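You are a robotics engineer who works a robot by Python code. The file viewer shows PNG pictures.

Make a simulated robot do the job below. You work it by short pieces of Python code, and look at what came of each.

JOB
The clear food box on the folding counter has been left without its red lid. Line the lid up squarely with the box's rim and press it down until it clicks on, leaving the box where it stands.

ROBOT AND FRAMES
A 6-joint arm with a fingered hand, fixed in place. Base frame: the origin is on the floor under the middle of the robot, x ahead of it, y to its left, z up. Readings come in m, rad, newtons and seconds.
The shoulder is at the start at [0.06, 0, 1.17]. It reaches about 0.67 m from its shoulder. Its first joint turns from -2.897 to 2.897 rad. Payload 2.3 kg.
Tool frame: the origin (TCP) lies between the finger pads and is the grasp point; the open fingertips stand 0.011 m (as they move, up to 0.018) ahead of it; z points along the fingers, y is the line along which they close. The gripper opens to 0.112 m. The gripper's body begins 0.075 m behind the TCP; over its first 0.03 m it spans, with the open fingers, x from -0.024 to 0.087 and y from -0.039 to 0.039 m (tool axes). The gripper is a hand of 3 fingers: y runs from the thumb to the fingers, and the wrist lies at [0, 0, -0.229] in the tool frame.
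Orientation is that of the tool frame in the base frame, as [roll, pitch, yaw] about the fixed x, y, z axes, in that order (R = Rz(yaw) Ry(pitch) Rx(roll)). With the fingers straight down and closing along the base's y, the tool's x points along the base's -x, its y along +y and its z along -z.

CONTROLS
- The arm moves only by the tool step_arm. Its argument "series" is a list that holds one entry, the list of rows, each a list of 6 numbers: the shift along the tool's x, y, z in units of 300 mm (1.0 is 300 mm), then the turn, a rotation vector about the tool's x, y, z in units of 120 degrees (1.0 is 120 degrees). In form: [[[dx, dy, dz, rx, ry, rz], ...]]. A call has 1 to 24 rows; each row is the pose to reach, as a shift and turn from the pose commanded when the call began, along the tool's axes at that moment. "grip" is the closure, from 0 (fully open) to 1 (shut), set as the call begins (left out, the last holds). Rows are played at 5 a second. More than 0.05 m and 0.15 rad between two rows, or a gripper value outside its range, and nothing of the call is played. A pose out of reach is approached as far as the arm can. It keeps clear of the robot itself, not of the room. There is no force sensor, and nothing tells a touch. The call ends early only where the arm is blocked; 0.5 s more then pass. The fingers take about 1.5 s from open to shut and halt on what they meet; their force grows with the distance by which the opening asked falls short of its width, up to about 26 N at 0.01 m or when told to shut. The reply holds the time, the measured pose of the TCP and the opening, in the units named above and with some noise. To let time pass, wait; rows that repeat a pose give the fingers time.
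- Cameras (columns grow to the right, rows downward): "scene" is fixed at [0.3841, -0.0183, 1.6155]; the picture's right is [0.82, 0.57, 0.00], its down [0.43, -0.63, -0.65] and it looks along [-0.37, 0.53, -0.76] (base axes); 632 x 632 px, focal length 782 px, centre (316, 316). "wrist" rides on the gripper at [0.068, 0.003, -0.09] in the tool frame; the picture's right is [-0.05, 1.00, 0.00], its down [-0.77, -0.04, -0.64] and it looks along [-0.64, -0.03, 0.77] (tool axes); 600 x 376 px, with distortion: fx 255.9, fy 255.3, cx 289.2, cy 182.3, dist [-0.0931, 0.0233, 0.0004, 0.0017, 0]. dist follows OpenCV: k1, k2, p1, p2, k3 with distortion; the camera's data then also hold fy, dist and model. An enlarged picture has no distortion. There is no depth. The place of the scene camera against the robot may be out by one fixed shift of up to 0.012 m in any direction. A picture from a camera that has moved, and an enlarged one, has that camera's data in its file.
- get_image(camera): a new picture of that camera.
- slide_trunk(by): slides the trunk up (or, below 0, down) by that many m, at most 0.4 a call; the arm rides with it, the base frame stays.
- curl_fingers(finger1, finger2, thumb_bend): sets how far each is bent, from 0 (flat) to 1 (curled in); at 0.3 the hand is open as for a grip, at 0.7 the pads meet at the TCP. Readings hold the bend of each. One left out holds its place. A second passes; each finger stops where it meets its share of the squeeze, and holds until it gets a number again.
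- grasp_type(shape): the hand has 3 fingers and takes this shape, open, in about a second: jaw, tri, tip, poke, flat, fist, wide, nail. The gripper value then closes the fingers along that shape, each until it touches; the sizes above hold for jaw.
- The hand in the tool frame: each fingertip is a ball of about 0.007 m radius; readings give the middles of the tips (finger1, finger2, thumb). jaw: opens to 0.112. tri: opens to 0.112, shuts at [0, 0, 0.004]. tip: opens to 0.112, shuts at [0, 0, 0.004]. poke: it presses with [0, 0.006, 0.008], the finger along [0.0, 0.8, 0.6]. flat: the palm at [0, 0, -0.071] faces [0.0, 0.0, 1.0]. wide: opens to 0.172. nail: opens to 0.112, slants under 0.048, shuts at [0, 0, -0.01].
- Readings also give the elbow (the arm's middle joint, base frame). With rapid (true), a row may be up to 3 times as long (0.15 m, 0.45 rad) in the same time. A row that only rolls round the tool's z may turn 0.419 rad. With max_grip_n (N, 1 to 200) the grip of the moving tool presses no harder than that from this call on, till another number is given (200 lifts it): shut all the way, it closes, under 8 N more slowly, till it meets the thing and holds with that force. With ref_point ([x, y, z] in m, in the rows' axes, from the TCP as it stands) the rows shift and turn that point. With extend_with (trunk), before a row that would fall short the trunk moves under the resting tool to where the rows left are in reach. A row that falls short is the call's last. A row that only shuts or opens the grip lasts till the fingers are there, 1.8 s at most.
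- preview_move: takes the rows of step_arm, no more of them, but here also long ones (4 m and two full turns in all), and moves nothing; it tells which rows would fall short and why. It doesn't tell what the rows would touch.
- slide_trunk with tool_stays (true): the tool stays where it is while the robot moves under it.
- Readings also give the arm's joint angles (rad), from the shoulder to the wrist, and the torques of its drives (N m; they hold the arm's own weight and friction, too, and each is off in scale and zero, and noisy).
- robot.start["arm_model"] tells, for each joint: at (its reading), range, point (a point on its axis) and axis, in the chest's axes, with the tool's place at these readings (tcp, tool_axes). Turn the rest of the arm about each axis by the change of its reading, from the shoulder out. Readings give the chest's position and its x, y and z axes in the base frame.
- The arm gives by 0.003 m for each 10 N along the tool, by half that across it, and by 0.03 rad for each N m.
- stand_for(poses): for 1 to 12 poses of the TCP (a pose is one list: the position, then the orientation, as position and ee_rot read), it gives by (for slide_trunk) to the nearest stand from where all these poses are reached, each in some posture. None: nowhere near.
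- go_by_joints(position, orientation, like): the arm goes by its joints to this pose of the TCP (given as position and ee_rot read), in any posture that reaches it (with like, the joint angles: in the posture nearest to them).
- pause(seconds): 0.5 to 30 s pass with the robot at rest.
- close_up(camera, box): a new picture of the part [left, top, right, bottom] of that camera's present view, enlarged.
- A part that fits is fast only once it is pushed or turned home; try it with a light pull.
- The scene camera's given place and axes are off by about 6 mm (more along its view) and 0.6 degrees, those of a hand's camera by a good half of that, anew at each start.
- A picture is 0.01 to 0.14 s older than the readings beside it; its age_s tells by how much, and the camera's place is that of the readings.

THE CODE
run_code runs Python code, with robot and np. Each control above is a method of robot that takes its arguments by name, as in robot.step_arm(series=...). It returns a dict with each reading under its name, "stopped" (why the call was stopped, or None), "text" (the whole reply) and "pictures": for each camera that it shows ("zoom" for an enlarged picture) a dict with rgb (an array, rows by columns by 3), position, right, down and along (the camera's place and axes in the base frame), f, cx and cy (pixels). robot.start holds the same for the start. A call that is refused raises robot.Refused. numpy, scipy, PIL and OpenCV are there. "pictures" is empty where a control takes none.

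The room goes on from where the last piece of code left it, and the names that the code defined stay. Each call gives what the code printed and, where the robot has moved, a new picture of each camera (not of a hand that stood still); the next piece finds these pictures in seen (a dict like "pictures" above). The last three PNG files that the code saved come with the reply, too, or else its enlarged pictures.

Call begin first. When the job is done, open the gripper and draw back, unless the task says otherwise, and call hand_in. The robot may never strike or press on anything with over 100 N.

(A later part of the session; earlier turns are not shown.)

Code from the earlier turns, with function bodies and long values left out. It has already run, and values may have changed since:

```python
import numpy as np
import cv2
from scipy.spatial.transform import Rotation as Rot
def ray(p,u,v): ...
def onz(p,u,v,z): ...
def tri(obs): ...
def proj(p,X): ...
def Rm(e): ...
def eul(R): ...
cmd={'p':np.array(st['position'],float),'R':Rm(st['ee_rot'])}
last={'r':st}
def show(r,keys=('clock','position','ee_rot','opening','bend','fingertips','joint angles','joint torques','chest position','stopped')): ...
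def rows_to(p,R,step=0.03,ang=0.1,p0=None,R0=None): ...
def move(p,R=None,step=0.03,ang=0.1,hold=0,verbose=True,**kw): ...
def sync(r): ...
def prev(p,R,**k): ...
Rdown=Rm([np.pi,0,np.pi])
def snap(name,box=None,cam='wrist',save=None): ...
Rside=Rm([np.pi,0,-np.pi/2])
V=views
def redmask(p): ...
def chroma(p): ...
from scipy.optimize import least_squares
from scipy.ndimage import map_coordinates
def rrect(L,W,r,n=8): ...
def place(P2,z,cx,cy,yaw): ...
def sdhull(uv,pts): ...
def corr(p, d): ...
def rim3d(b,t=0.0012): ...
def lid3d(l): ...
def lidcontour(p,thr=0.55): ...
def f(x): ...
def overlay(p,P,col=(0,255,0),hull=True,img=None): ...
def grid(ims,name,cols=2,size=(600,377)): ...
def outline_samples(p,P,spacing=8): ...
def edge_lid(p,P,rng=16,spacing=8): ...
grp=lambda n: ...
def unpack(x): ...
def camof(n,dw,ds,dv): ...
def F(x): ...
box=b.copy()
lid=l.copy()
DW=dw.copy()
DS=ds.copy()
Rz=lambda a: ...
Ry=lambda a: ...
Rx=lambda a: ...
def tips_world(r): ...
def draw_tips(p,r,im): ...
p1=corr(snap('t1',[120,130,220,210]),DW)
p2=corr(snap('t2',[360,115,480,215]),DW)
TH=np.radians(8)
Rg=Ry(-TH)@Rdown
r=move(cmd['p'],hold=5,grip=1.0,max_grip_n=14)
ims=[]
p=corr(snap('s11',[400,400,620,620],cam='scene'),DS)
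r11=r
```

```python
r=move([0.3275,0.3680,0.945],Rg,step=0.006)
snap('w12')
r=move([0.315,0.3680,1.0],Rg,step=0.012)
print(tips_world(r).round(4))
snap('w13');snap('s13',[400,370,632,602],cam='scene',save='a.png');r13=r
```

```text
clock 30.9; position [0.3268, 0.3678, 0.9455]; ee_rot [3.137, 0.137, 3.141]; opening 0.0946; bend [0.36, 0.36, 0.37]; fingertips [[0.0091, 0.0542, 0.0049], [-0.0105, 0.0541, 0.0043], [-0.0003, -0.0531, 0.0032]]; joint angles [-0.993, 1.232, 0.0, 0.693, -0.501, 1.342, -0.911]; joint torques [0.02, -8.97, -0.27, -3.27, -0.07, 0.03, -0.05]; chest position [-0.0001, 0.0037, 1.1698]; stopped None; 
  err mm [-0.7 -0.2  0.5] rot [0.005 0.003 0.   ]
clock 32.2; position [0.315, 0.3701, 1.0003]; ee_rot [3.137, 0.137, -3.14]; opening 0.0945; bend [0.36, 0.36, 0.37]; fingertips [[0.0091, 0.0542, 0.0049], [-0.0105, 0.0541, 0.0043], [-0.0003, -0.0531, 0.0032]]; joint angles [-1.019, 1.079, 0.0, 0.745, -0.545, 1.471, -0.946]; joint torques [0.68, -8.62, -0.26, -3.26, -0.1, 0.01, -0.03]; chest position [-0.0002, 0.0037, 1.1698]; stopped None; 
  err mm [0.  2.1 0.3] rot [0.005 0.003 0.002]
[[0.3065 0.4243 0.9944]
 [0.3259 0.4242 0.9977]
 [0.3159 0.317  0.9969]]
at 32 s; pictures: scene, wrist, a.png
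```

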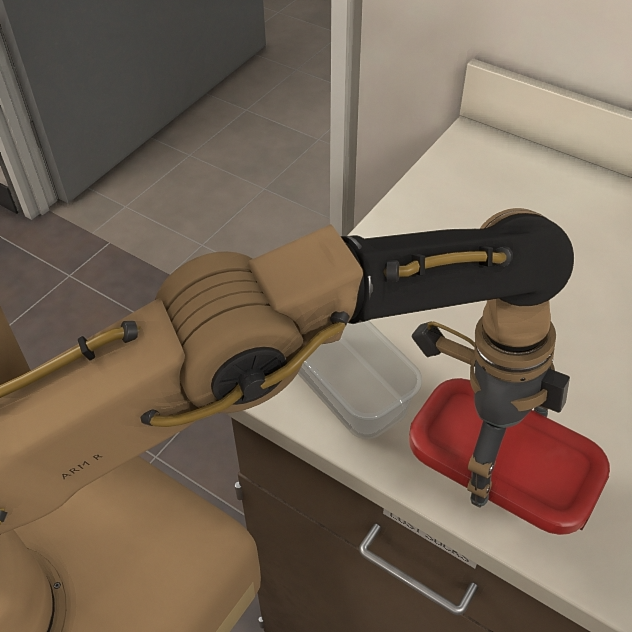

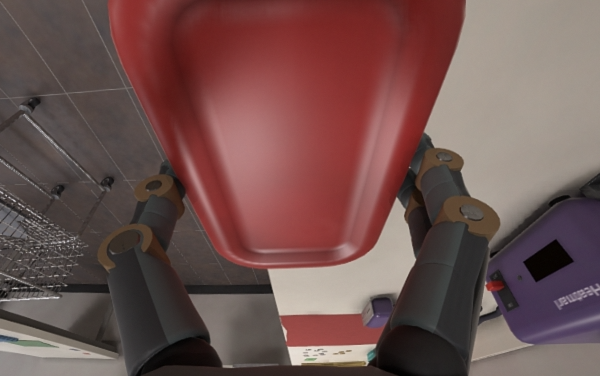

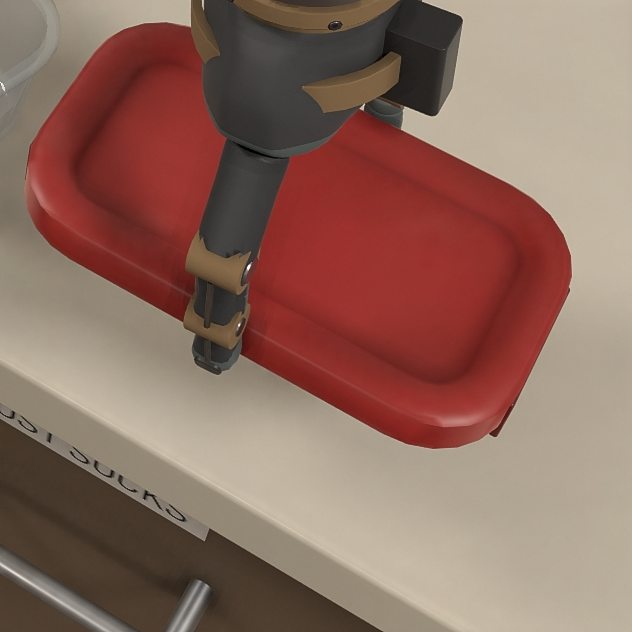

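```python
# lid frame: origin at skirt bottom centre
ZB=lid[3]
LIDP=lid3d(np.r_[0,0,0,0,lid[4]-ZB,lid[5]-ZB,lid[6:]])
def lid_at(c,R): return np.array(c)+LIDP@R.T
def fit_lid(c0,R0,cams,prior=(0.002,0.02),rng=6,excl=None,iters=2):
    x=np.zeros(6)
    for it in range(iters):
        P=lid_at(c0+x[:3],Rot.from_rotvec(x[3:]).as_matrix()@R0)
        E=[edge_lid(p,P,rng=rng,spacing=5) for p in cams]
        def f(x):
            P=lid_at(c0+x[:3],Rot.from_rotvec(x[3:]).as_matrix()@R0)
            return np.concatenate([sdhull(proj(p,P),e)/1.0 for p,e in zip(cams,E) if len(e)]+[x[:3]/prior[0],x[3:]/prior[1]])
        s=least_squares(f,x,x_scale=0.003,loss='cauchy');x=s.x
    return c0+x[:3],Rot.from_rotvec(x[3:]).as_matrix()@R0,x,E
def toolpose(r): return np.array(r['position']),Rm(r['ee_rot'])
c0=np.array([lid[0],lid[1],ZB]);R0=Rz(lid[2])
c,R,x,E=fit_lid(c0,R0,[corr(V['w11'],DW),corr(V['s11'],DS)]);print('at grasp',c.round(4),x.round(4))
tp,tR=toolpose(r11);lc_t=tR.T@(c-tp);lR_t=tR.T@R
tp,tR=toolpose(r13)
c,R,x,E=fit_lid(tp+tR@lc_t,tR@lR_t,[corr(V['w13'],DW),corr(V['s13'],DS)]);print('lifted',c.round(4),x.round(4),eul(R).round(4))
print(lc_t.round(4),(tR.T@(c-tp)).round(4))
lc_t=0.5*(lc_t+tR.T@(c-tp))
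def tool_for(c,R):
    Rt=R@lR_t.T;return np.array(c)-Rt@lc_t,Rt
pt,Rt=tool_for([box[0],box[1],0.992],Rz(box[2]));print(pt,eul(Rt))
r=move(pt,Rt,step=0.015,ang=0.05)
snap('w14');snap('s14',[250,260,470,480],cam='scene',save='a.png');r14=r
```

```text
at grasp [0.33   0.3686 0.9128] [-0.0001 -0.0001  0.0007 -0.0036  0.0026 -0.001 ]
lifted [0.316  0.3685 0.9914] [-0.0001 -0.001  -0.0003 -0.0091 -0.0059 -0.0035] [-0.0127 -0.0033 -0.0038]
[ 0.     -0.0007  0.0086] [ 0.0002 -0.0017  0.0089]
[0.12294731 0.41079019 1.00071584] [3.1333322  0.13961171 2.80850952]
clock 36.1; position [0.1239, 0.4113, 1.0006]; ee_rot [3.13, 0.136, 2.814]; opening 0.0945; bend [0.36, 0.36, 0.37]; fingertips [[0.0091, 0.0542, 0.0049], [-0.0105, 0.0541, 0.0043], [-0.0003, -0.0531, 0.0032]]; joint angles [-1.487, 0.993, 0.0, 0.913, -0.574, 1.494, -0.145]; joint torques [0.23, -8.39, -0.29, -3.25, -0.06, 0.04, -0.04]; chest position [-0.0008, 0.0039, 1.1698]; stopped None; 
  err mm [ 1.   0.5 -0.1] rot [0.004 0.002 0.006]
at 36 s; pictures: scene, wrist, a.png
```

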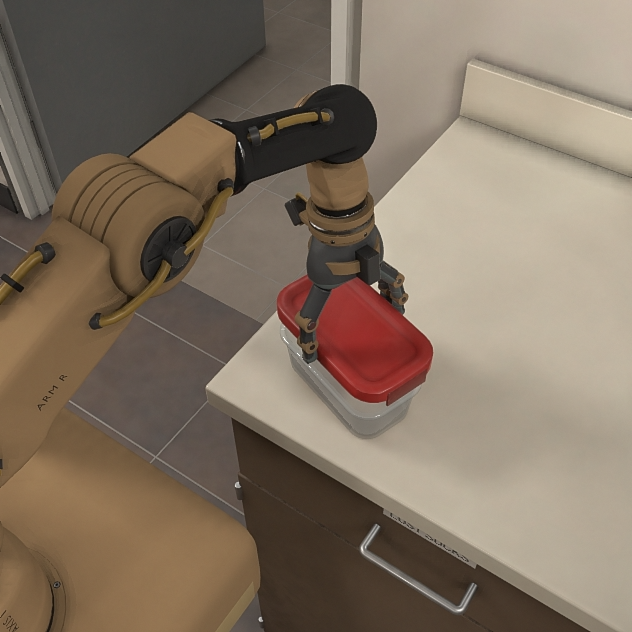

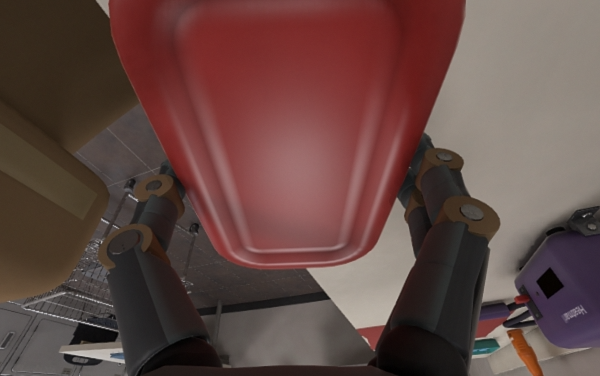

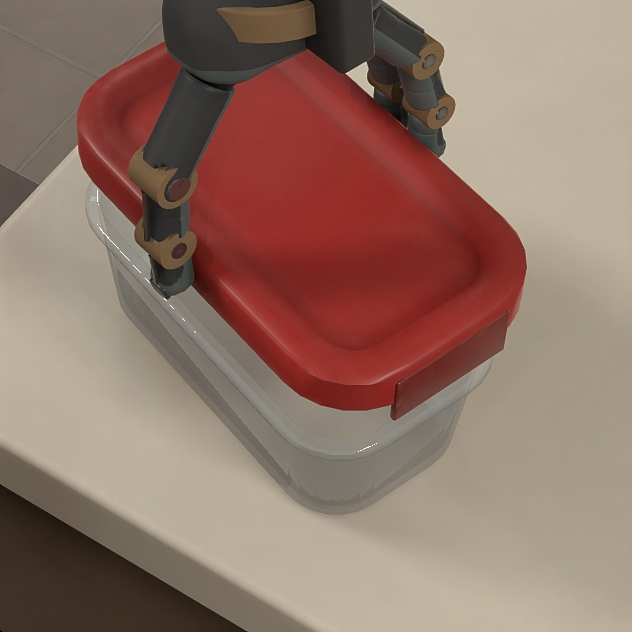

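```python
def edge_rim(p,P,rng=5,spacing=6):
    a=cv2.GaussianBlur(p['rgb'].astype(float),(0,0),0.8);H,W=a.shape[:2];res=[]
    m=a[...,0]*1.6-a[...,2]*0.6
    t=np.arange(-rng,rng+.01,0.25)
    for u,v,nx,ny in outline_samples(p,P,spacing):
        xs=u+t*nx;ys=v+t*ny
        if xs.min()<3 or ys.min()<3 or xs.max()>W-4 or ys.max()>H-4: continue
        pr=np.mean([map_coordinates(m,[ys+k*nx,xs-k*ny],order=1) for k in (-2,-1,0,1,2)],0);g=(pr[4:]-pr[:-4])
        i=np.argmax(g)
        if g[i]>2 and 0<i<len(g)-1: res.append([xs[i+2],ys[i+2]])
    return np.array(res)
def fit_box_scene(p,b0,mask=None):
    e=edge_rim(p,rim3d(b0))
    if mask is not None: e=e[mask(e)]
    def f(x):
        b=b0.copy();b[:3]+=x
        return sdhull(proj(p,rim3d(b)),e)
    s=least_squares(f,np.zeros(3),x_scale=0.003,loss='cauchy');return s.x,e,np.median(s.fun),np.std(s.fun)
ps=corr(V['s_box'],DS)
x,e,md,sdv=fit_box_scene(ps,box);print('box in scene',x.round(4),md,sdv)
im1=overlay(ps,rim3d(box))
for q in e: cv2.circle(im1,tuple(np.round(q).astype(int)),1,(0,0,255),-1)
def fit_lid_xy(p,c0,R0,rng=7):
    x=np.zeros(3)
    for it in range(2):
        e=edge_lid(p,lid_at(c0+[x[0],x[1],0],Rz(x[2])@R0),rng=rng,spacing=4)
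        s=least_squares(lambda x:sdhull(proj(p,lid_at(c0+[x[0],x[1],0],Rz(x[2])@R0)),e),x,x_scale=0.003,loss='cauchy');x=s.x
    return x,e,np.median(s.fun)
tp,tR=toolpose(r14);cl=tp+tR@lc_t;Rl=tR@lR_t;print('kin lid',cl.round(4),eul(Rl).round(4),'box',box[:4].round(4))
p=corr(V['s14'],DS);x,e,md=fit_lid_xy(p,cl,Rl);print('scene corr',x.round(4),md)
c,R,x,E=fit_lid(cl,Rl,[corr(V['w14'],DW),p]);print('both',c.round(4),x.round(4),eul(R).round(4))
im2=overlay(p,lid_at(cl,Rl));im2=overlay(p,rim3d(box),(255,255,0),img=im2)
for q in e: cv2.circle(im2,tuple(np.round(q).astype(int)),1,(0,0,255),-1)
grid([im1,im2],'a.png',size=(632,632))
```

```text
box in scene [-0.0003  0.0002 -0.0045] 0.7797654784897787 1.3861488471986183
kin lid [0.1246 0.4099 0.9919] [ 0.0033  0.0036 -0.3286] box [ 0.1236  0.4094 -0.3345  0.9601]
scene corr [ 0.0005  0.0016 -0.0005] -0.7237721313126997
both [0.1255 0.4106 0.9928] [ 0.0009  0.0007  0.0009 -0.0206 -0.0012 -0.0031] [-0.0158 -0.0041 -0.3317]
at 36 s; pictures: a.png
```

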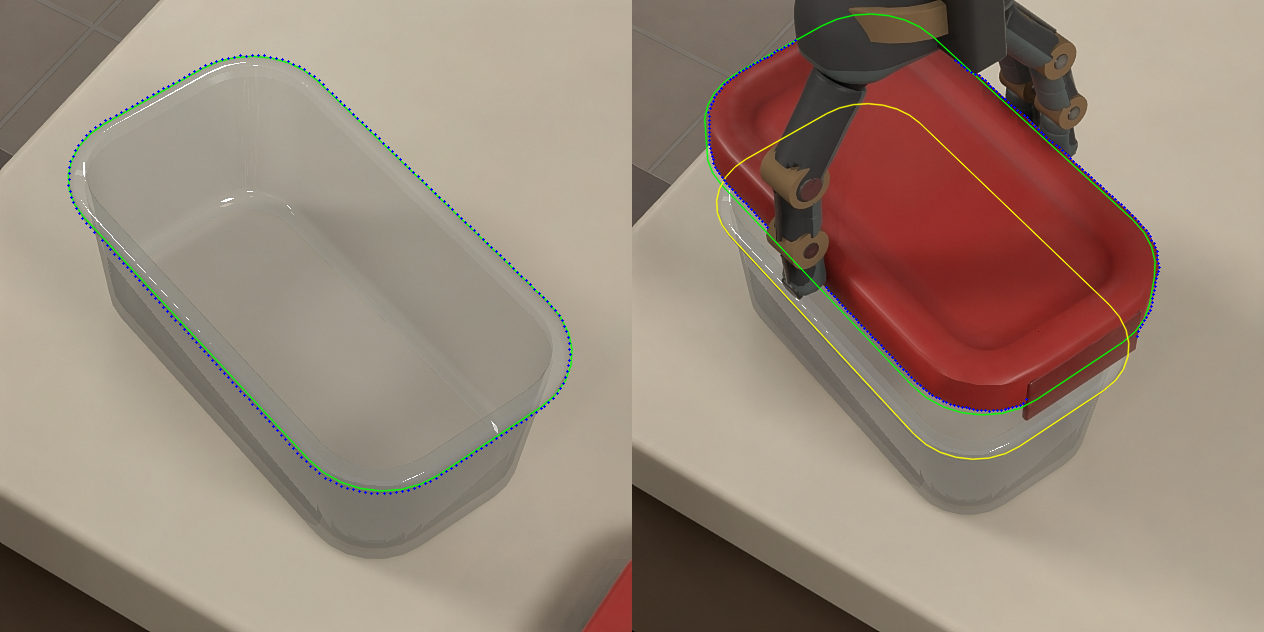

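```python
def lid_now(r):
    tp,tR=toolpose(r);return tp+tR@lc_t,tR@lR_t
tgt=np.array([box[0]-0.0002,box[1]-0.0005]);tyaw=-0.3365
def servo(z,n=2,step=0.005):
    for i in range(n):
        c,R=lid_now(last['r'])
        dR=Rz(tyaw)@R.T;dp=np.r_[tgt,z]-c
        if i>0 and np.linalg.norm(dp)<0.0006 and Rot.from_matrix(dR).magnitude()<0.004: break
        r=move(cmd['p']+dp,dR@cmd['R'],step=step,verbose=False)
    c,R=lid_now(last['r']);print('lid',c.round(4),eul(R).round(4),'tq',last['r']['joint torques'],'open',last['r']['opening'])
    return last['r']
r=servo(0.973,3)
p=corr(snap('s15',[260,270,450,460],cam='scene'),DS);cl,Rl=lid_now(r)
x,e,md=fit_lid_xy(p,cl,Rl);print('scene corr',x.round(4),md)
im2=overlay(p,lid_at(cl,Rl));im2=overlay(p,rim3d(box),(255,255,0),img=im2)
grid([p['rgb'],im2],'a.png',size=(632,632))
```

```text
lid [0.1238 0.4094 0.9733] [ 0.0043  0.0006 -0.3394] tq [0.48, -8.96, -0.28, -2.79, -0.03, 0.0, -0.01] open 0.0945
scene corr [-0.0003  0.0005 -0.0004] -0.881686230826908
at 39 s; pictures: scene, wrist, a.png
```

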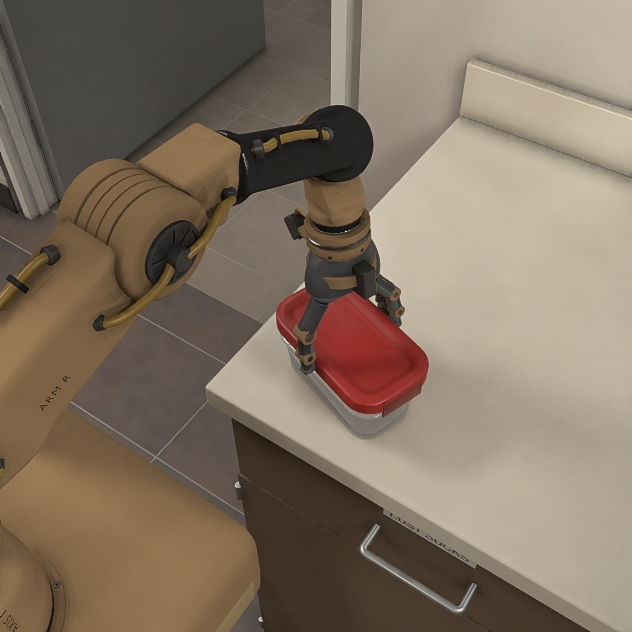

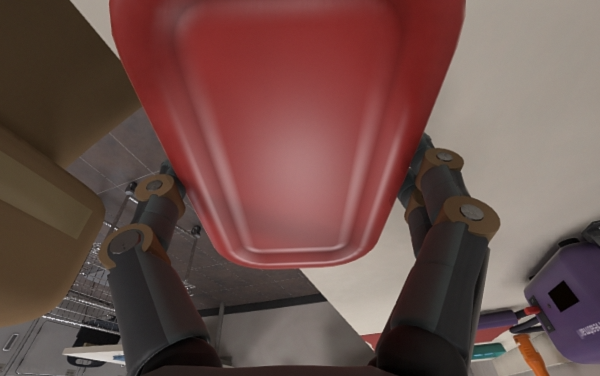

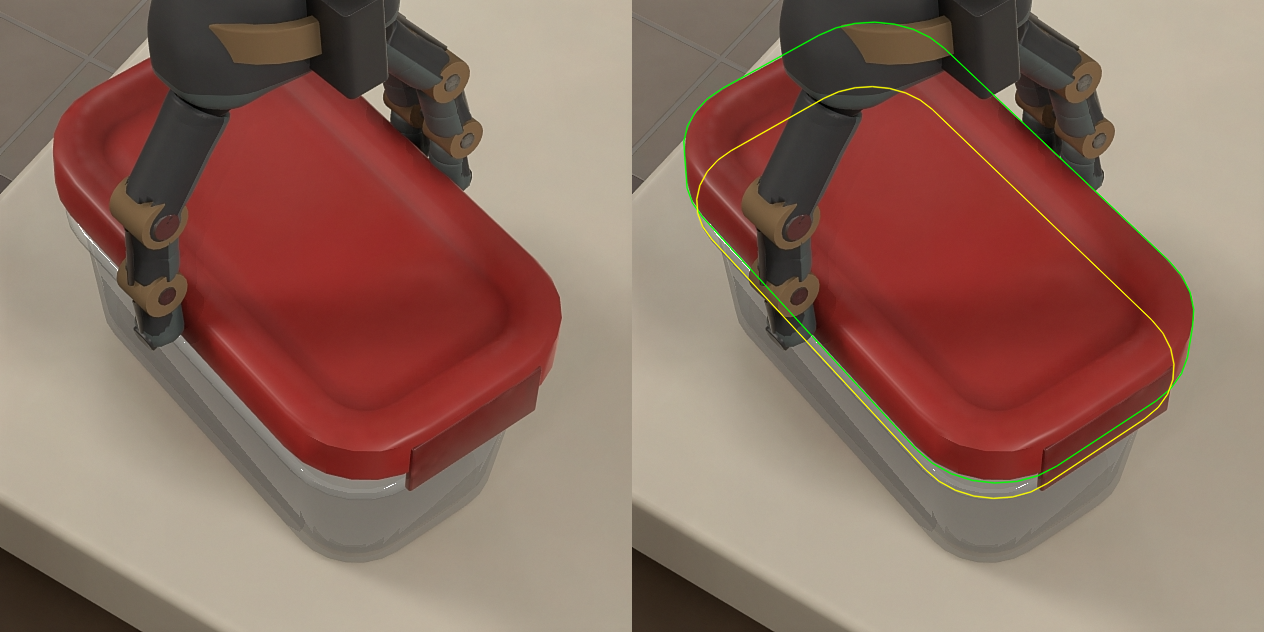

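```python
def inhand():
    p=corr(snap('tmp'),DW);r=last['r'];cl,Rl=lid_now(r)
    c,R,x,E=fit_lid(cl,Rl,[p],prior=(0.003,0.05));return x
base=inhand()
cmd0=cmd['p'].copy()+[-0.0002,-0.0005,0]
for dz in [0.005,0.010,0.013,0.016]:
    r=move(cmd0-[0,0,dz],step=0.003,verbose=False)
    c,R=lid_now(r)
    print(dz,'lid',c.round(4),eul(R).round(3),'errz',round((r['position'][2]-cmd['p'][2])*1e3,1),'tq',r['joint torques'],'open',r['opening'],'inhand',(inhand()-base).round(4))
p=corr(snap('s16',[260,270,450,460],cam='scene'),DS);cl,Rl=lid_now(r)
x,e,md=fit_lid_xy(p,cl,Rl);print('scene corr',x.round(4),md)
im2=overlay(p,lid_at(cl,Rl));im2=overlay(p,rim3d(box),(255,255,0),img=im2)
grid([p['rgb'],im2],'a.png',size=(632,632))
```

```text
0.005 lid [0.1221 0.4085 0.9679] [ 0.002  0.001 -0.34 ] errz 0.9 tq [0.24, -8.74, -0.23, -3.15, -0.03, 0.03, 0.0] open 0.0945 inhand [ 0.0007  0.0003  0.0022  0.005  -0.004   0.0019]
0.01 lid [0.1222 0.4085 0.9607] [ 0.002  0.001 -0.34 ] errz -1.3 tq [0.25, -8.53, -0.21, -2.93, -0.01, 0.03, -0.02] open 0.0945 inhand [-0.0001 -0.0002  0.0026  0.0057 -0.0018 -0.0006]
0.013 lid [0.1222 0.41   0.9604] [ 0.002  0.001 -0.34 ] errz 1.4 tq [0.7, -9.14, -0.31, -2.87, 0.02, 0.01, 0.05] open 0.0945 inhand [ 0.001  -0.0023  0.0006  0.0006 -0.0046  0.0009]
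0.016 lid [0.1229 0.4093 0.9573] [ 0.002  0.001 -0.34 ] errz 1.3 tq [0.06, -9.17, -0.21, -2.54, -0.03, -0.02, 0.03] open 0.0945 inhand [ 0.0007 -0.0001  0.0004  0.0045 -0.0023 -0.0003]
scene corr [ 0.0009 -0.0003  0.0001] -0.9811868270025457
at 41 s; pictures: scene, wrist, a.png
```

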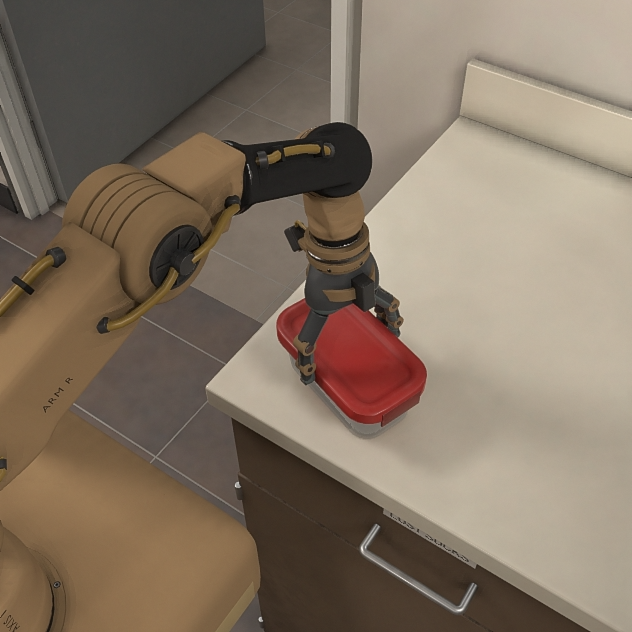

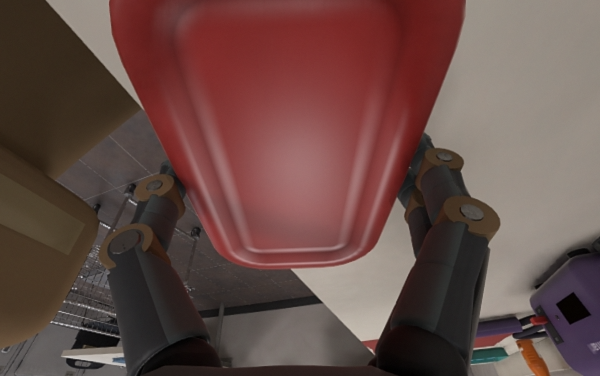

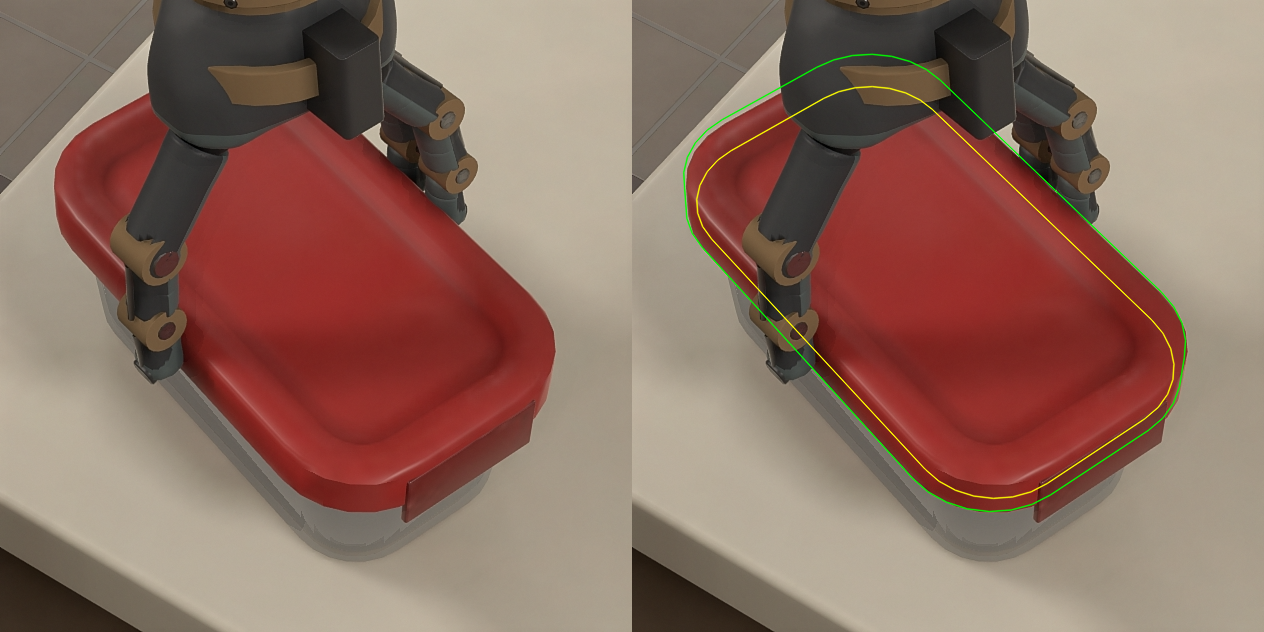

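```python
for dz in [0.018,0.020,0.022,0.024,0.026,0.028,0.030]:
    r=move(cmd0-[0,0,dz],step=0.003,verbose=False)
    c,R=lid_now(r)
    print(dz,'lid',c.round(4),eul(R).round(3),'errz',round((r['position'][2]-cmd['p'][2])*1e3,1),'tq',r['joint torques'],'open',r['opening'],r['fingertips'])
    if r['joint torques'][1]>-7.0: break
p=corr(snap('s17',[260,270,450,460],cam='scene'),DS);cl,Rl=lid_now(r)
x,e,md=fit_lid_xy(p,cl,Rl);print('scene corr',x.round(4),md)
im2=overlay(p,lid_at(cl,Rl));im2=overlay(p,rim3d(box),(255,255,0),img=im2)
grid([p['rgb'],im2],'a.png',size=(632,632))
```

```text
0.018 lid [0.1224 0.4068 0.9538] [ 0.002  0.001 -0.34 ] errz -0.2 tq [0.34, -8.75, -0.28, -2.88, -0.04, 0.0, -0.01] open 0.0945 [[0.0091, 0.0542, 0.0049], [-0.0105, 0.0541, 0.0043], [-0.0003, -0.0531, 0.0032]]
0.02 lid [0.1215 0.4079 0.9516] [ 0.002  0.001 -0.34 ] errz -0.4 tq [-0.48, -8.26, -0.26, -1.94, 0.11, 0.14, 0.02] open 0.0945 [[0.0091, 0.0542, 0.0049], [-0.0105, 0.0541, 0.0043], [-0.0003, -0.0531, 0.0032]]
0.022 lid [0.1214 0.4082 0.9511] [ 0.004  0.001 -0.339] errz 1.1 tq [0.62, -6.41, -0.27, -0.97, 0.19, 0.07, 0.02] open 0.094 [[0.0091, 0.0542, 0.0049], [-0.0105, 0.0541, 0.0043], [-0.0003, -0.0531, 0.0032]]
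scene corr [0.0007 0.002  0.0016] -0.2599180945960171
at 43 s; pictures: scene, wrist, a.png
```

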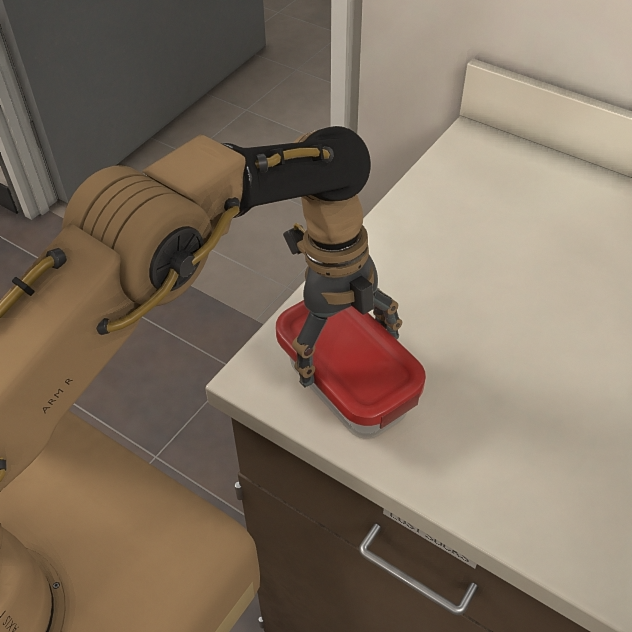

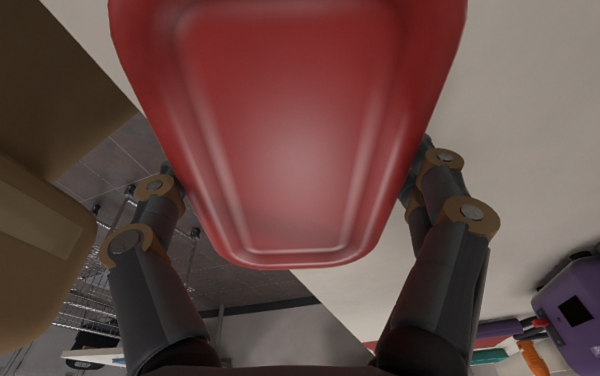

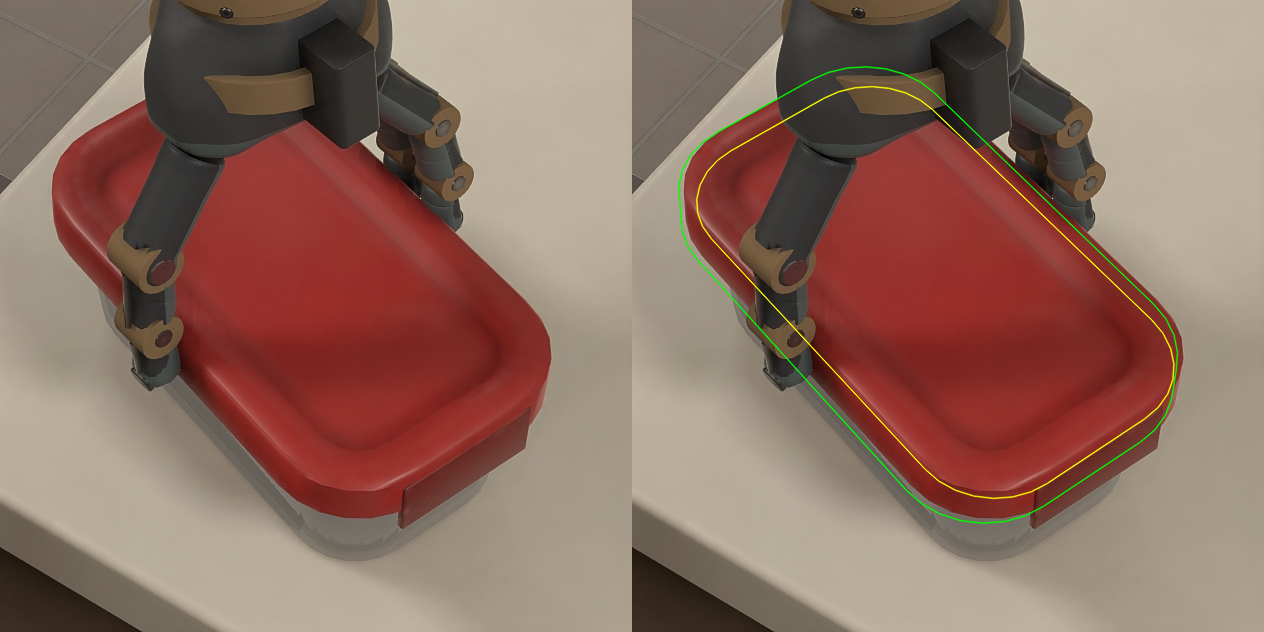

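```python
r=move(cmd['p']+[0.0008,0.0006,0.0012],step=0.003)
r=move(cmd['p'],hold=5,grip=0.0)
r=move(cmd['p']+[0,0,0.05],step=0.012)
r=move([0.06,0.40,1.06],Rdown)
snap('w18');snap('w18z',[190,40,430,240],save='b.png')
r=move([0.125,0.30,1.05],Rside,ang=0.14)
snap('w19');snap('w19z',[195,115,405,250],save='c.png')
p=corr(snap('s18',[260,270,450,460],cam='scene',save='a.png'),DS)
```

```text
clock 43.1; position [0.122, 0.41, 0.9623]; ee_rot [3.129, 0.139, 2.803]; opening 0.094; bend [0.36, 0.36, 0.37]; fingertips [[0.0091, 0.0542, 0.0049], [-0.0105, 0.0541, 0.0043], [-0.0003, -0.0531, 0.0032]]; joint angles [-1.492, 1.059, 0.0, 0.972, -0.527, 1.342, -0.056]; joint torques [0.9, -7.23, -0.22, -2.58, -0.1, -0.15, -0.03]; chest position [-0.0022, 0.0033, 1.1703]; stopped None; 
  err mm [ 0.5 -0.4  2.4] rot [ 0.004 -0.006  0.001]
clock 45.2; position [0.1219, 0.4096, 0.9616]; ee_rot [3.131, 0.139, 2.803]; opening 0.1122; bend [0.3, 0.3, 0.26]; fingertips [[0.0093, 0.0627, 0.0054], [-0.0091, 0.0626, 0.0047], [0.0008, -0.0638, 0.0042]]; joint angles [-1.492, 1.059, 0.0, 0.976, -0.525, 1.337, -0.054]; joint torques [0.14, -8.76, -0.32, -2.79, -0.04, 0.03, 0.0]; chest position [-0.0015, 0.0026, 1.1702]; stopped None; 
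  err mm [ 0.4 -0.8  1.7] rot [ 0.003 -0.006  0.   ]
clock 46.6; position [0.1228, 0.4104, 1.0097]; ee_rot [3.129, 0.139, 2.803]; opening 0.1122; bend [0.3, 0.3, 0.26]; fingertips [[0.0093, 0.0627, 0.0054], [-0.0091, 0.0626, 0.0047], [0.0008, -0.0638, 0.0042]]; joint angles [-1.492, 0.972, 0.0, 0.913, -0.586, 1.524, -0.147]; joint torques [0.31, -8.18, -0.27, -3.27, -0.1, 0.07, -0.02]; chest position [-0.0016, 0.0025, 1.1702]; stopped None; 
  err mm [ 1.3  0.  -0.2] rot [ 0.004 -0.006  0.001]
clock 47.9; position [0.06, 0.3987, 1.06]; ee_rot [3.138, 0.001, -3.137]; opening 0.1122; bend [0.3, 0.3, 0.26]; fingertips [[0.0093, 0.0627, 0.0054], [-0.0091, 0.0626, 0.0047], [0.0008, -0.0638, 0.0042]]; joint angles [-1.566, 0.787, 0.0, 1.025, -0.466, 1.581, -0.478]; joint torques [0.55, -7.51, -0.28, -3.25, 0.07, 0.1, -0.02]; chest position [-0.0018, 0.0024, 1.1702]; stopped None; 
  err mm [ 0.  -1.3  0. ] rot [ 0.004 -0.001  0.005]
clock 50.9; position [0.1252, 0.2992, 1.0504]; ee_rot [-3.138, 0.003, -1.569]; opening 0.1122; bend [0.3, 0.3, 0.26]; fingertips [[0.0093, 0.0627, 0.0054], [-0.0091, 0.0626, 0.0047], [0.0008, -0.0638, 0.0042]]; joint angles [-1.347, 0.372, 0.0, 1.791, -0.311, 1.143, -2.107]; joint torques [-0.23, -5.33, -0.22, -2.96, -0.06, 0.1, 0.04]; chest position [-0.0016, 0.002, 1.1697]; stopped None; 
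  err mm [ 0.2 -0.8  0.4] rot [ 0.003 -0.004  0.002]
at 51 s; pictures: scene, wrist, b.png, c.png, a.png
```

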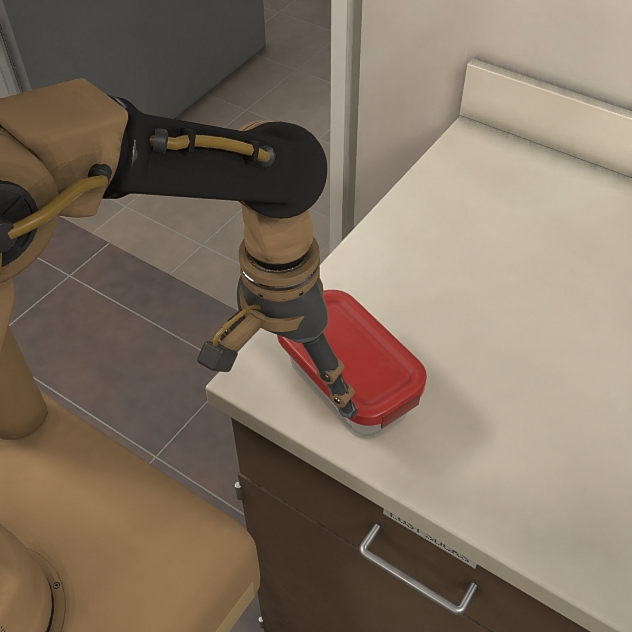

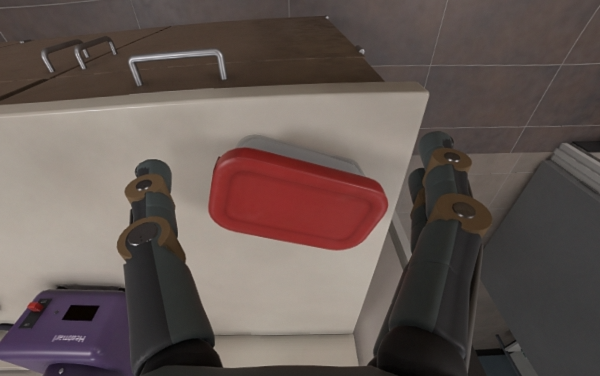

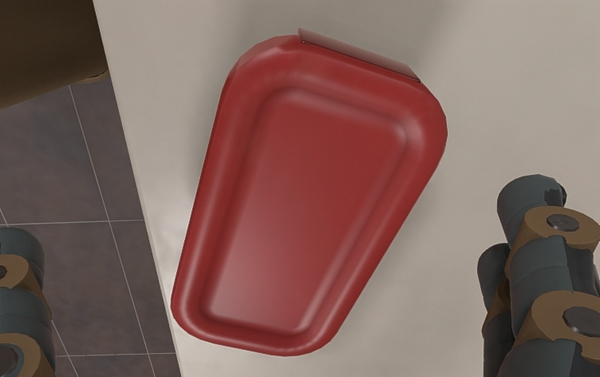

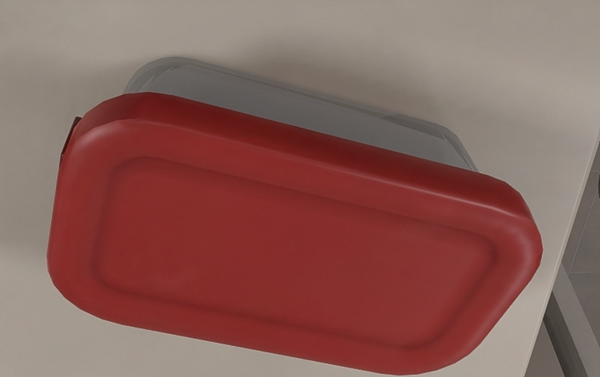

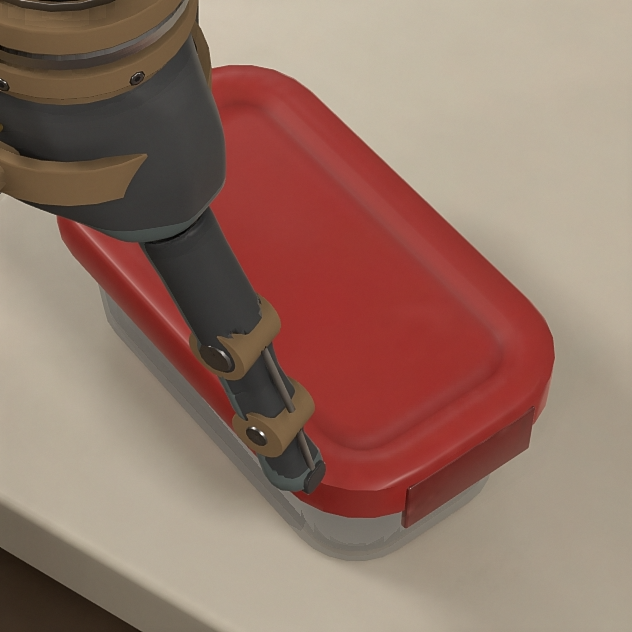

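```python
cams=[corr(V['w18z'],DW),corr(V['w19z'],DW),corr(V['s18'],DS)]
cA,RA,x,E=fit_lid(np.array([box[0],box[1],0.953]),Rz(box[2]),cams,iters=3);print('lid',cA.round(4),eul(RA).round(4))
grid([overlay(p,lid_at(cA,RA)) for p in cams],'b.png')
Rp=Rz(box[2])@Rdown
r=move([cA[0],cA[1],1.03],Rp,ang=0.14)
r=robot.grasp_type(shape='fist');last['r']=r;print(r['text'])
snap('s20',[260,220,450,410],cam='scene',save='a.png')
```

```text
lid [0.1241 0.4098 0.9521] [-0.0055  0.0009 -0.3379]
clock 54.1; position [0.1228, 0.4107, 1.0291]; ee_rot [-3.141, -0.002, 2.807]; opening 0.1122; bend [0.3, 0.3, 0.26]; fingertips [[0.0093, 0.0627, 0.0054], [-0.0091, 0.0626, 0.0047], [0.0008, -0.0638, 0.0042]]; joint angles [-1.41, 0.915, 0.0, 0.918, -0.452, 1.553, -0.283]; joint torques [0.7, -9.0, -0.23, -2.81, 0.07, 0.02, 0.01]; chest position [-0.0002, 0.0024, 1.1698]; stopped None; 
  err mm [-1.3  0.9 -0.9] rot [ 0.     0.002 -0.   ]
clock: 55.7
position: [0.123, 0.4106, 1.0294]
ee_rot: [3.138, -0.003, 2.81]
opening: 0.0001
shape: fist
bend: [1.0, 1.0, 0.93]
fingertips: [[0.0097, -0.0296, -0.0744], [-0.0102, -0.0314, -0.0748], [0.0, 0.0104, -0.006]]
joint angles: [-1.41, 0.913, 0.0, 0.923, -0.45, 1.546, -0.284]
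joint torques: [0.17, -8.03, -0.28, -3.07, 0.07, 0.04, 0.02]
elbow: [0.0904, 0.1964, 1.2865]
trunk travel left (down, up): [-0.525, 0.065]
chest position: [-0.0001, 0.0021, 1.1698]
chest axes: [[1.0, 0.0, 0.0011], [0.0, 1.0, -0.0026], [-0.0011, 0.0026, 1.0]]
at 56 s; pictures: scene, wrist, b.png, a.png
```

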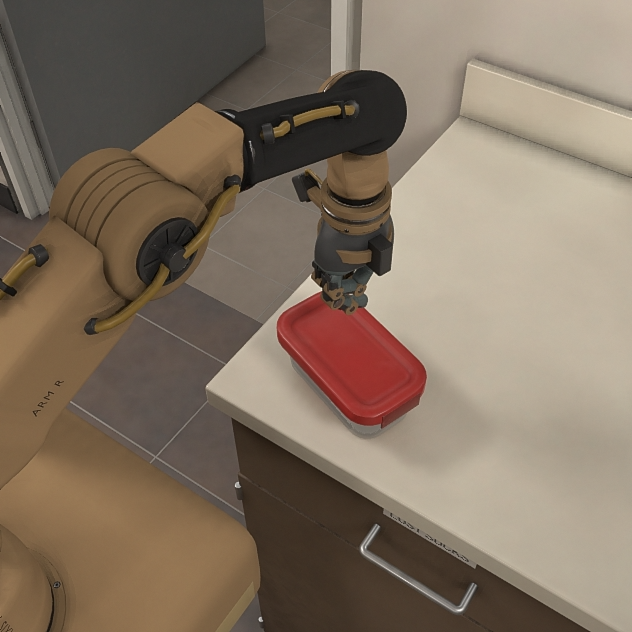

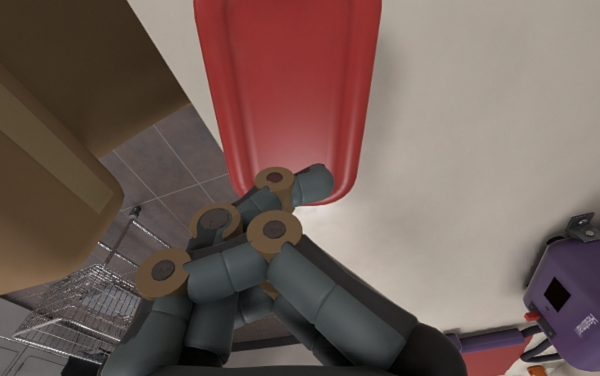

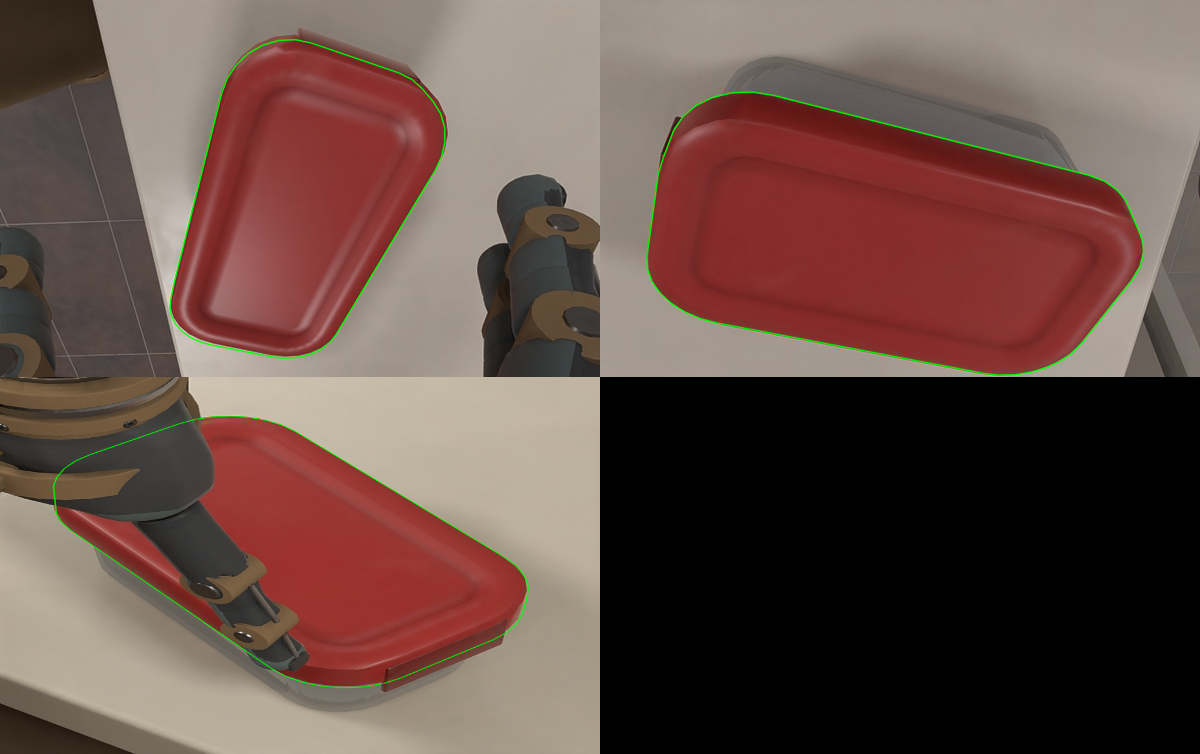

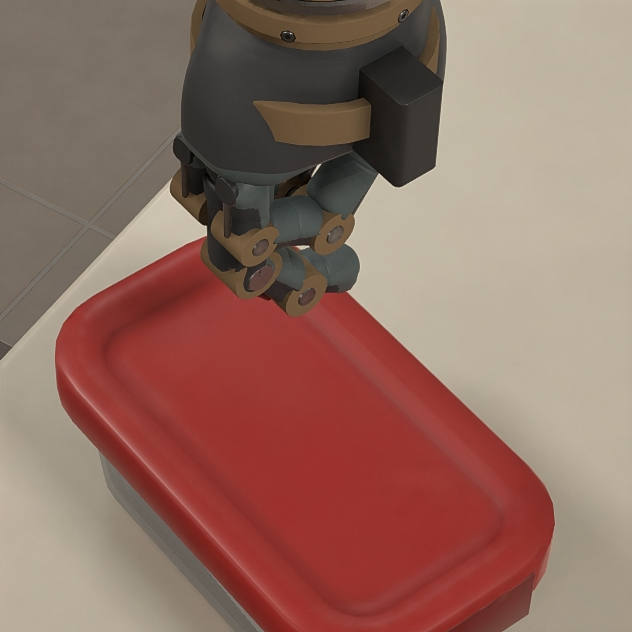

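```python
def lid_z(c0=None,R0=None):
    c0=cA if c0 is None else c0;R0=RA if R0 is None else R0
    p=corr(snap('tmp',[260,270,450,460],cam='scene'),DS);x=np.zeros(3)
    for it in range(2):
        P=lambda x:lid_at(c0+[0,0,x[0]],R0@Rot.from_rotvec([x[1],x[2],0]).as_matrix())
        e=edge_lid(p,P(x),rng=9,spacing=4)
        x=least_squares(lambda x:np.r_[sdhull(proj(p,P(x)),e),x[1]/0.01],x,x_scale=0.003,loss='cauchy').x
    return x
print(lid_z().round(4))
px,py=cA[0],cA[1]-0.001
r=move([px,py,0.980],Rp,step=0.012)
log=[]
for z in np.arange(0.976,0.955,-0.002):
    r=move([px,py,z],Rp,step=0.003,verbose=False)
    Fz=(r['joint torques'][1]+8.8)/0.41
    print(round(z,4),r['position'],'F~',round(Fz,1),r['joint torques'],r['fingertips'][2],'lid',lid_z().round(4))
    if Fz>22 or r['stopped']: break
snap('s21',[260,270,450,460],cam='scene',save='a.png')
```

```text
[ 0.0002 -0.0029  0.0029]
clock 57.1; position [0.1242, 0.4087, 0.9798]; ee_rot [3.14, -0.003, 2.81]; opening 0.0001; bend [1.0, 1.0, 0.94]; fingertips [[0.0097, -0.0296, -0.0744], [-0.0097, -0.0311, -0.0761], [0.0007, 0.0085, -0.0059]]; joint angles [-1.408, 0.979, 0.0, 1.031, -0.368, 1.326, -0.206]; joint torques [0.27, -9.04, -0.29, -2.49, 0.08, -0.01, 0.04]; chest position [-0.0001, 0.0022, 1.1698]; stopped None; 
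  err mm [ 0.1 -0.1 -0.2] rot [0.002 0.002 0.003]
0.976 [0.1247, 0.4087, 0.9771] F~ -0.6 [0.69, -9.03, -0.23, -3.05, 0.04, 0.07, -0.05] [0.0007, 0.0085, -0.0059] lid [ 0.0001 -0.0026  0.0026]
0.974 [0.1243, 0.4095, 0.9744] F~ 0.7 [0.22, -8.53, -0.3, -2.53, 0.06, 0.01, 0.01] [0.0007, 0.0085, -0.0059] lid [ 0.0001 -0.0026  0.0027]
0.972 [0.1251, 0.4098, 0.9721] F~ 0.1 [-0.08, -8.74, -0.3, -2.83, 0.04, 0.02, 0.01] [0.0007, 0.0085, -0.0059] lid [ 0.0002 -0.0018  0.0029]
0.97 [0.1242, 0.4087, 0.9704] F~ -0.5 [-0.28, -9.02, -0.2, -2.6, 0.1, 0.01, 0.03] [0.0007, 0.0085, -0.0059] lid [ 0.0002 -0.0017  0.0034]
0.968 [0.1258, 0.409, 0.9701] F~ 0.7 [0.33, -8.5, -0.24, -2.91, 0.05, 0.05, -0.01] [0.0007, 0.0085, -0.0059] lid [ 0.0002 -0.0015  0.0034]
0.966 [0.1252, 0.4082, 0.9662] F~ 0.1 [0.06, -8.76, -0.28, -2.49, 0.07, 0.0, 0.02] [0.0007, 0.0085, -0.0059] lid [ 0.0002 -0.0014  0.0034]
0.964 [0.1246, 0.4084, 0.9648] F~ 2.2 [0.77, -7.91, -0.24, -2.67, -0.04, 0.07, -0.04] [-0.0005, 0.0088, -0.0069] lid [ 0.0002 -0.0009  0.0036]
0.962 [0.1244, 0.4093, 0.9645] F~ 4.0 [0.47, -7.18, -0.31, -1.74, -0.06, 0.13, 0.0] [-0.0005, 0.0088, -0.0069] lid [ 0.     -0.0003  0.0038]
0.96 [0.1244, 0.4095, 0.9644] F~ 11.2 [-0.17, -4.22, -0.21, 0.03, 0.14, 0.39, 0.0] [-0.0003, 0.0076, -0.0067] lid [-0.0004  0.0046  0.0091]
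0.958 [0.1245, 0.4098, 0.9644] F~ 17.4 [-0.44, -1.68, -0.3, 1.4, 0.21, 0.43, -0.01] [-0.0003, 0.0076, -0.0067] lid [-0.0004  0.0047  0.0098]
0.956 [0.1251, 0.4115, 0.9638] F~ 23.2 [-0.59, 0.72, -0.27, 2.7, 0.26, 0.43, -0.03] [0.0003, 0.0064, -0.007] lid [-0.0004  0.0043  0.0094]
at 64 s; pictures: scene, wrist, a.png
```

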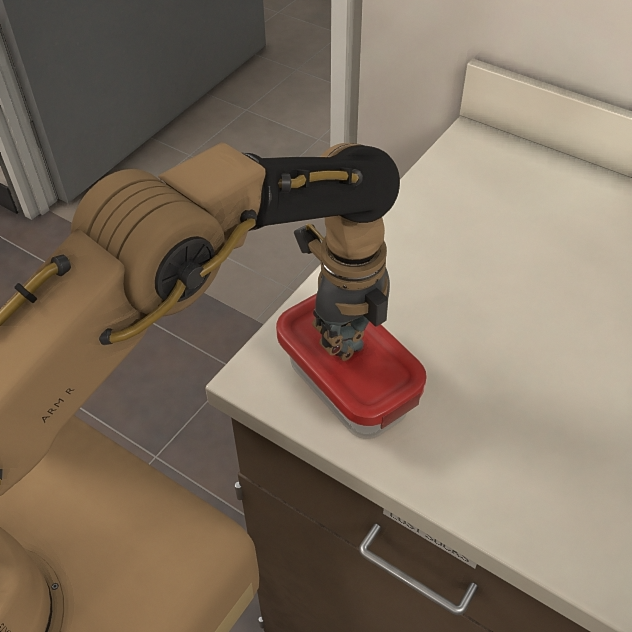

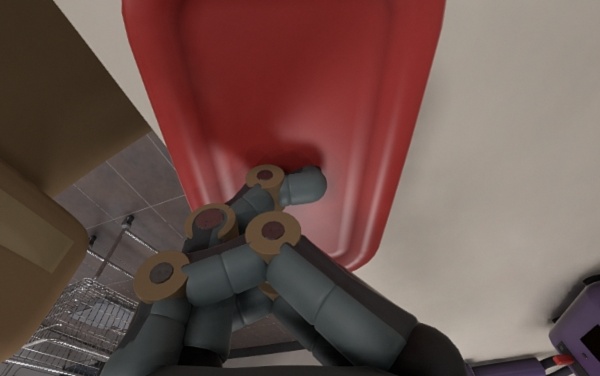

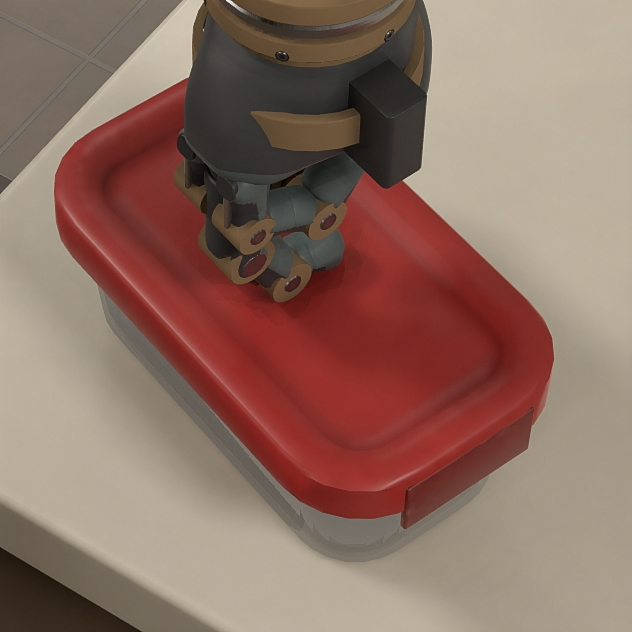

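```python
for z in np.arange(0.954,0.943,-0.002):
    r=move([px,py,z],Rp,step=0.003,verbose=False)
    Fz=(r['joint torques'][1]+8.8)/0.41;lz=lid_z()
    print(round(z,4),r['position'],r['ee_rot'],'F~',round(Fz,1),r['joint torques'],r['fingertips'][2],'lid',lz.round(4))
    if Fz>48 or r['stopped'] or lz[0]<-0.002: break
snap('s22',[260,270,450,460],cam='scene',save='a.png')
```

```text
0.954 [0.1251, 0.4116, 0.9636] [3.124, -0.003, 2.811] F~ 27.9 [-0.49, 2.63, -0.29, 4.76, 0.34, 0.33, 0.01] [0.0003, 0.0064, -0.007] lid [-0.0004  0.0044  0.0096]
0.952 [0.1252, 0.4119, 0.9639] [3.124, -0.005, 2.811] F~ 33.6 [-0.5, 4.98, -0.22, 6.06, 0.28, 0.46, -0.02] [0.0003, 0.0064, -0.007] lid [-0.0004  0.0048  0.0096]
0.95 [0.1251, 0.4117, 0.9634] [3.122, -0.005, 2.811] F~ 40.4 [-0.38, 7.75, -0.27, 7.27, 0.32, 0.41, 0.05] [0.0003, 0.0064, -0.007] lid [-0.0004  0.0046  0.0094]
0.948 [0.1255, 0.4097, 0.9626] [3.124, -0.005, 2.811] F~ 42.8 [-0.39, 8.73, -0.32, 7.31, 0.23, 0.55, -0.06] [-0.0006, 0.0062, -0.0076] lid [-0.0005  0.0049  0.01  ]
STOPPED clock: 67.7
position: [0.1265, 0.4145, 0.9679]
ee_rot: [3.113, -0.004, 2.812]
opening: 0.0001
shape: fist
bend: [1.0, 1.0, 0.86]
fingertips: [[0.0097, -0.0296, -0.0744], [-0.0097, -0.0311, -0.0761], [0.0001, 0.0022, -0.0027]]
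joint angles: [-1.41, 1.002, 0.0, 1.047, -0.347, 1.25, -0.176]
joint torques: [-0.29, 1.31, -0.3, 3.96, 0.42, 1.02, -0.06]
elbow: [0.0905, 0.2036, 1.2688]
joints allow a turn about the tool's z of: [3.142, -2.793]
trunk travel left (down, up): [-0.525, 0.065]
chest position: [-0.0003, 0.0031, 1.17]
chest axes: [[1.0, 0.0, 0.001], [0.0, 1.0, -0.002], [-0.001, 0.002, 1.0]]
stopped in row 1: the arm was blocked; the commanded pose is now the measured one
0.946 [0.1265, 0.4145, 0.9679] [3.113, -0.004, 2.812] F~ 24.7 [-0.29, 1.31, -0.3, 3.96, 0.42, 1.02, -0.06] [0.0001, 0.0022, -0.0027] lid [-0.0045  0.0182 -0.002 ]
at 68 s; pictures: scene, wrist, a.png
```

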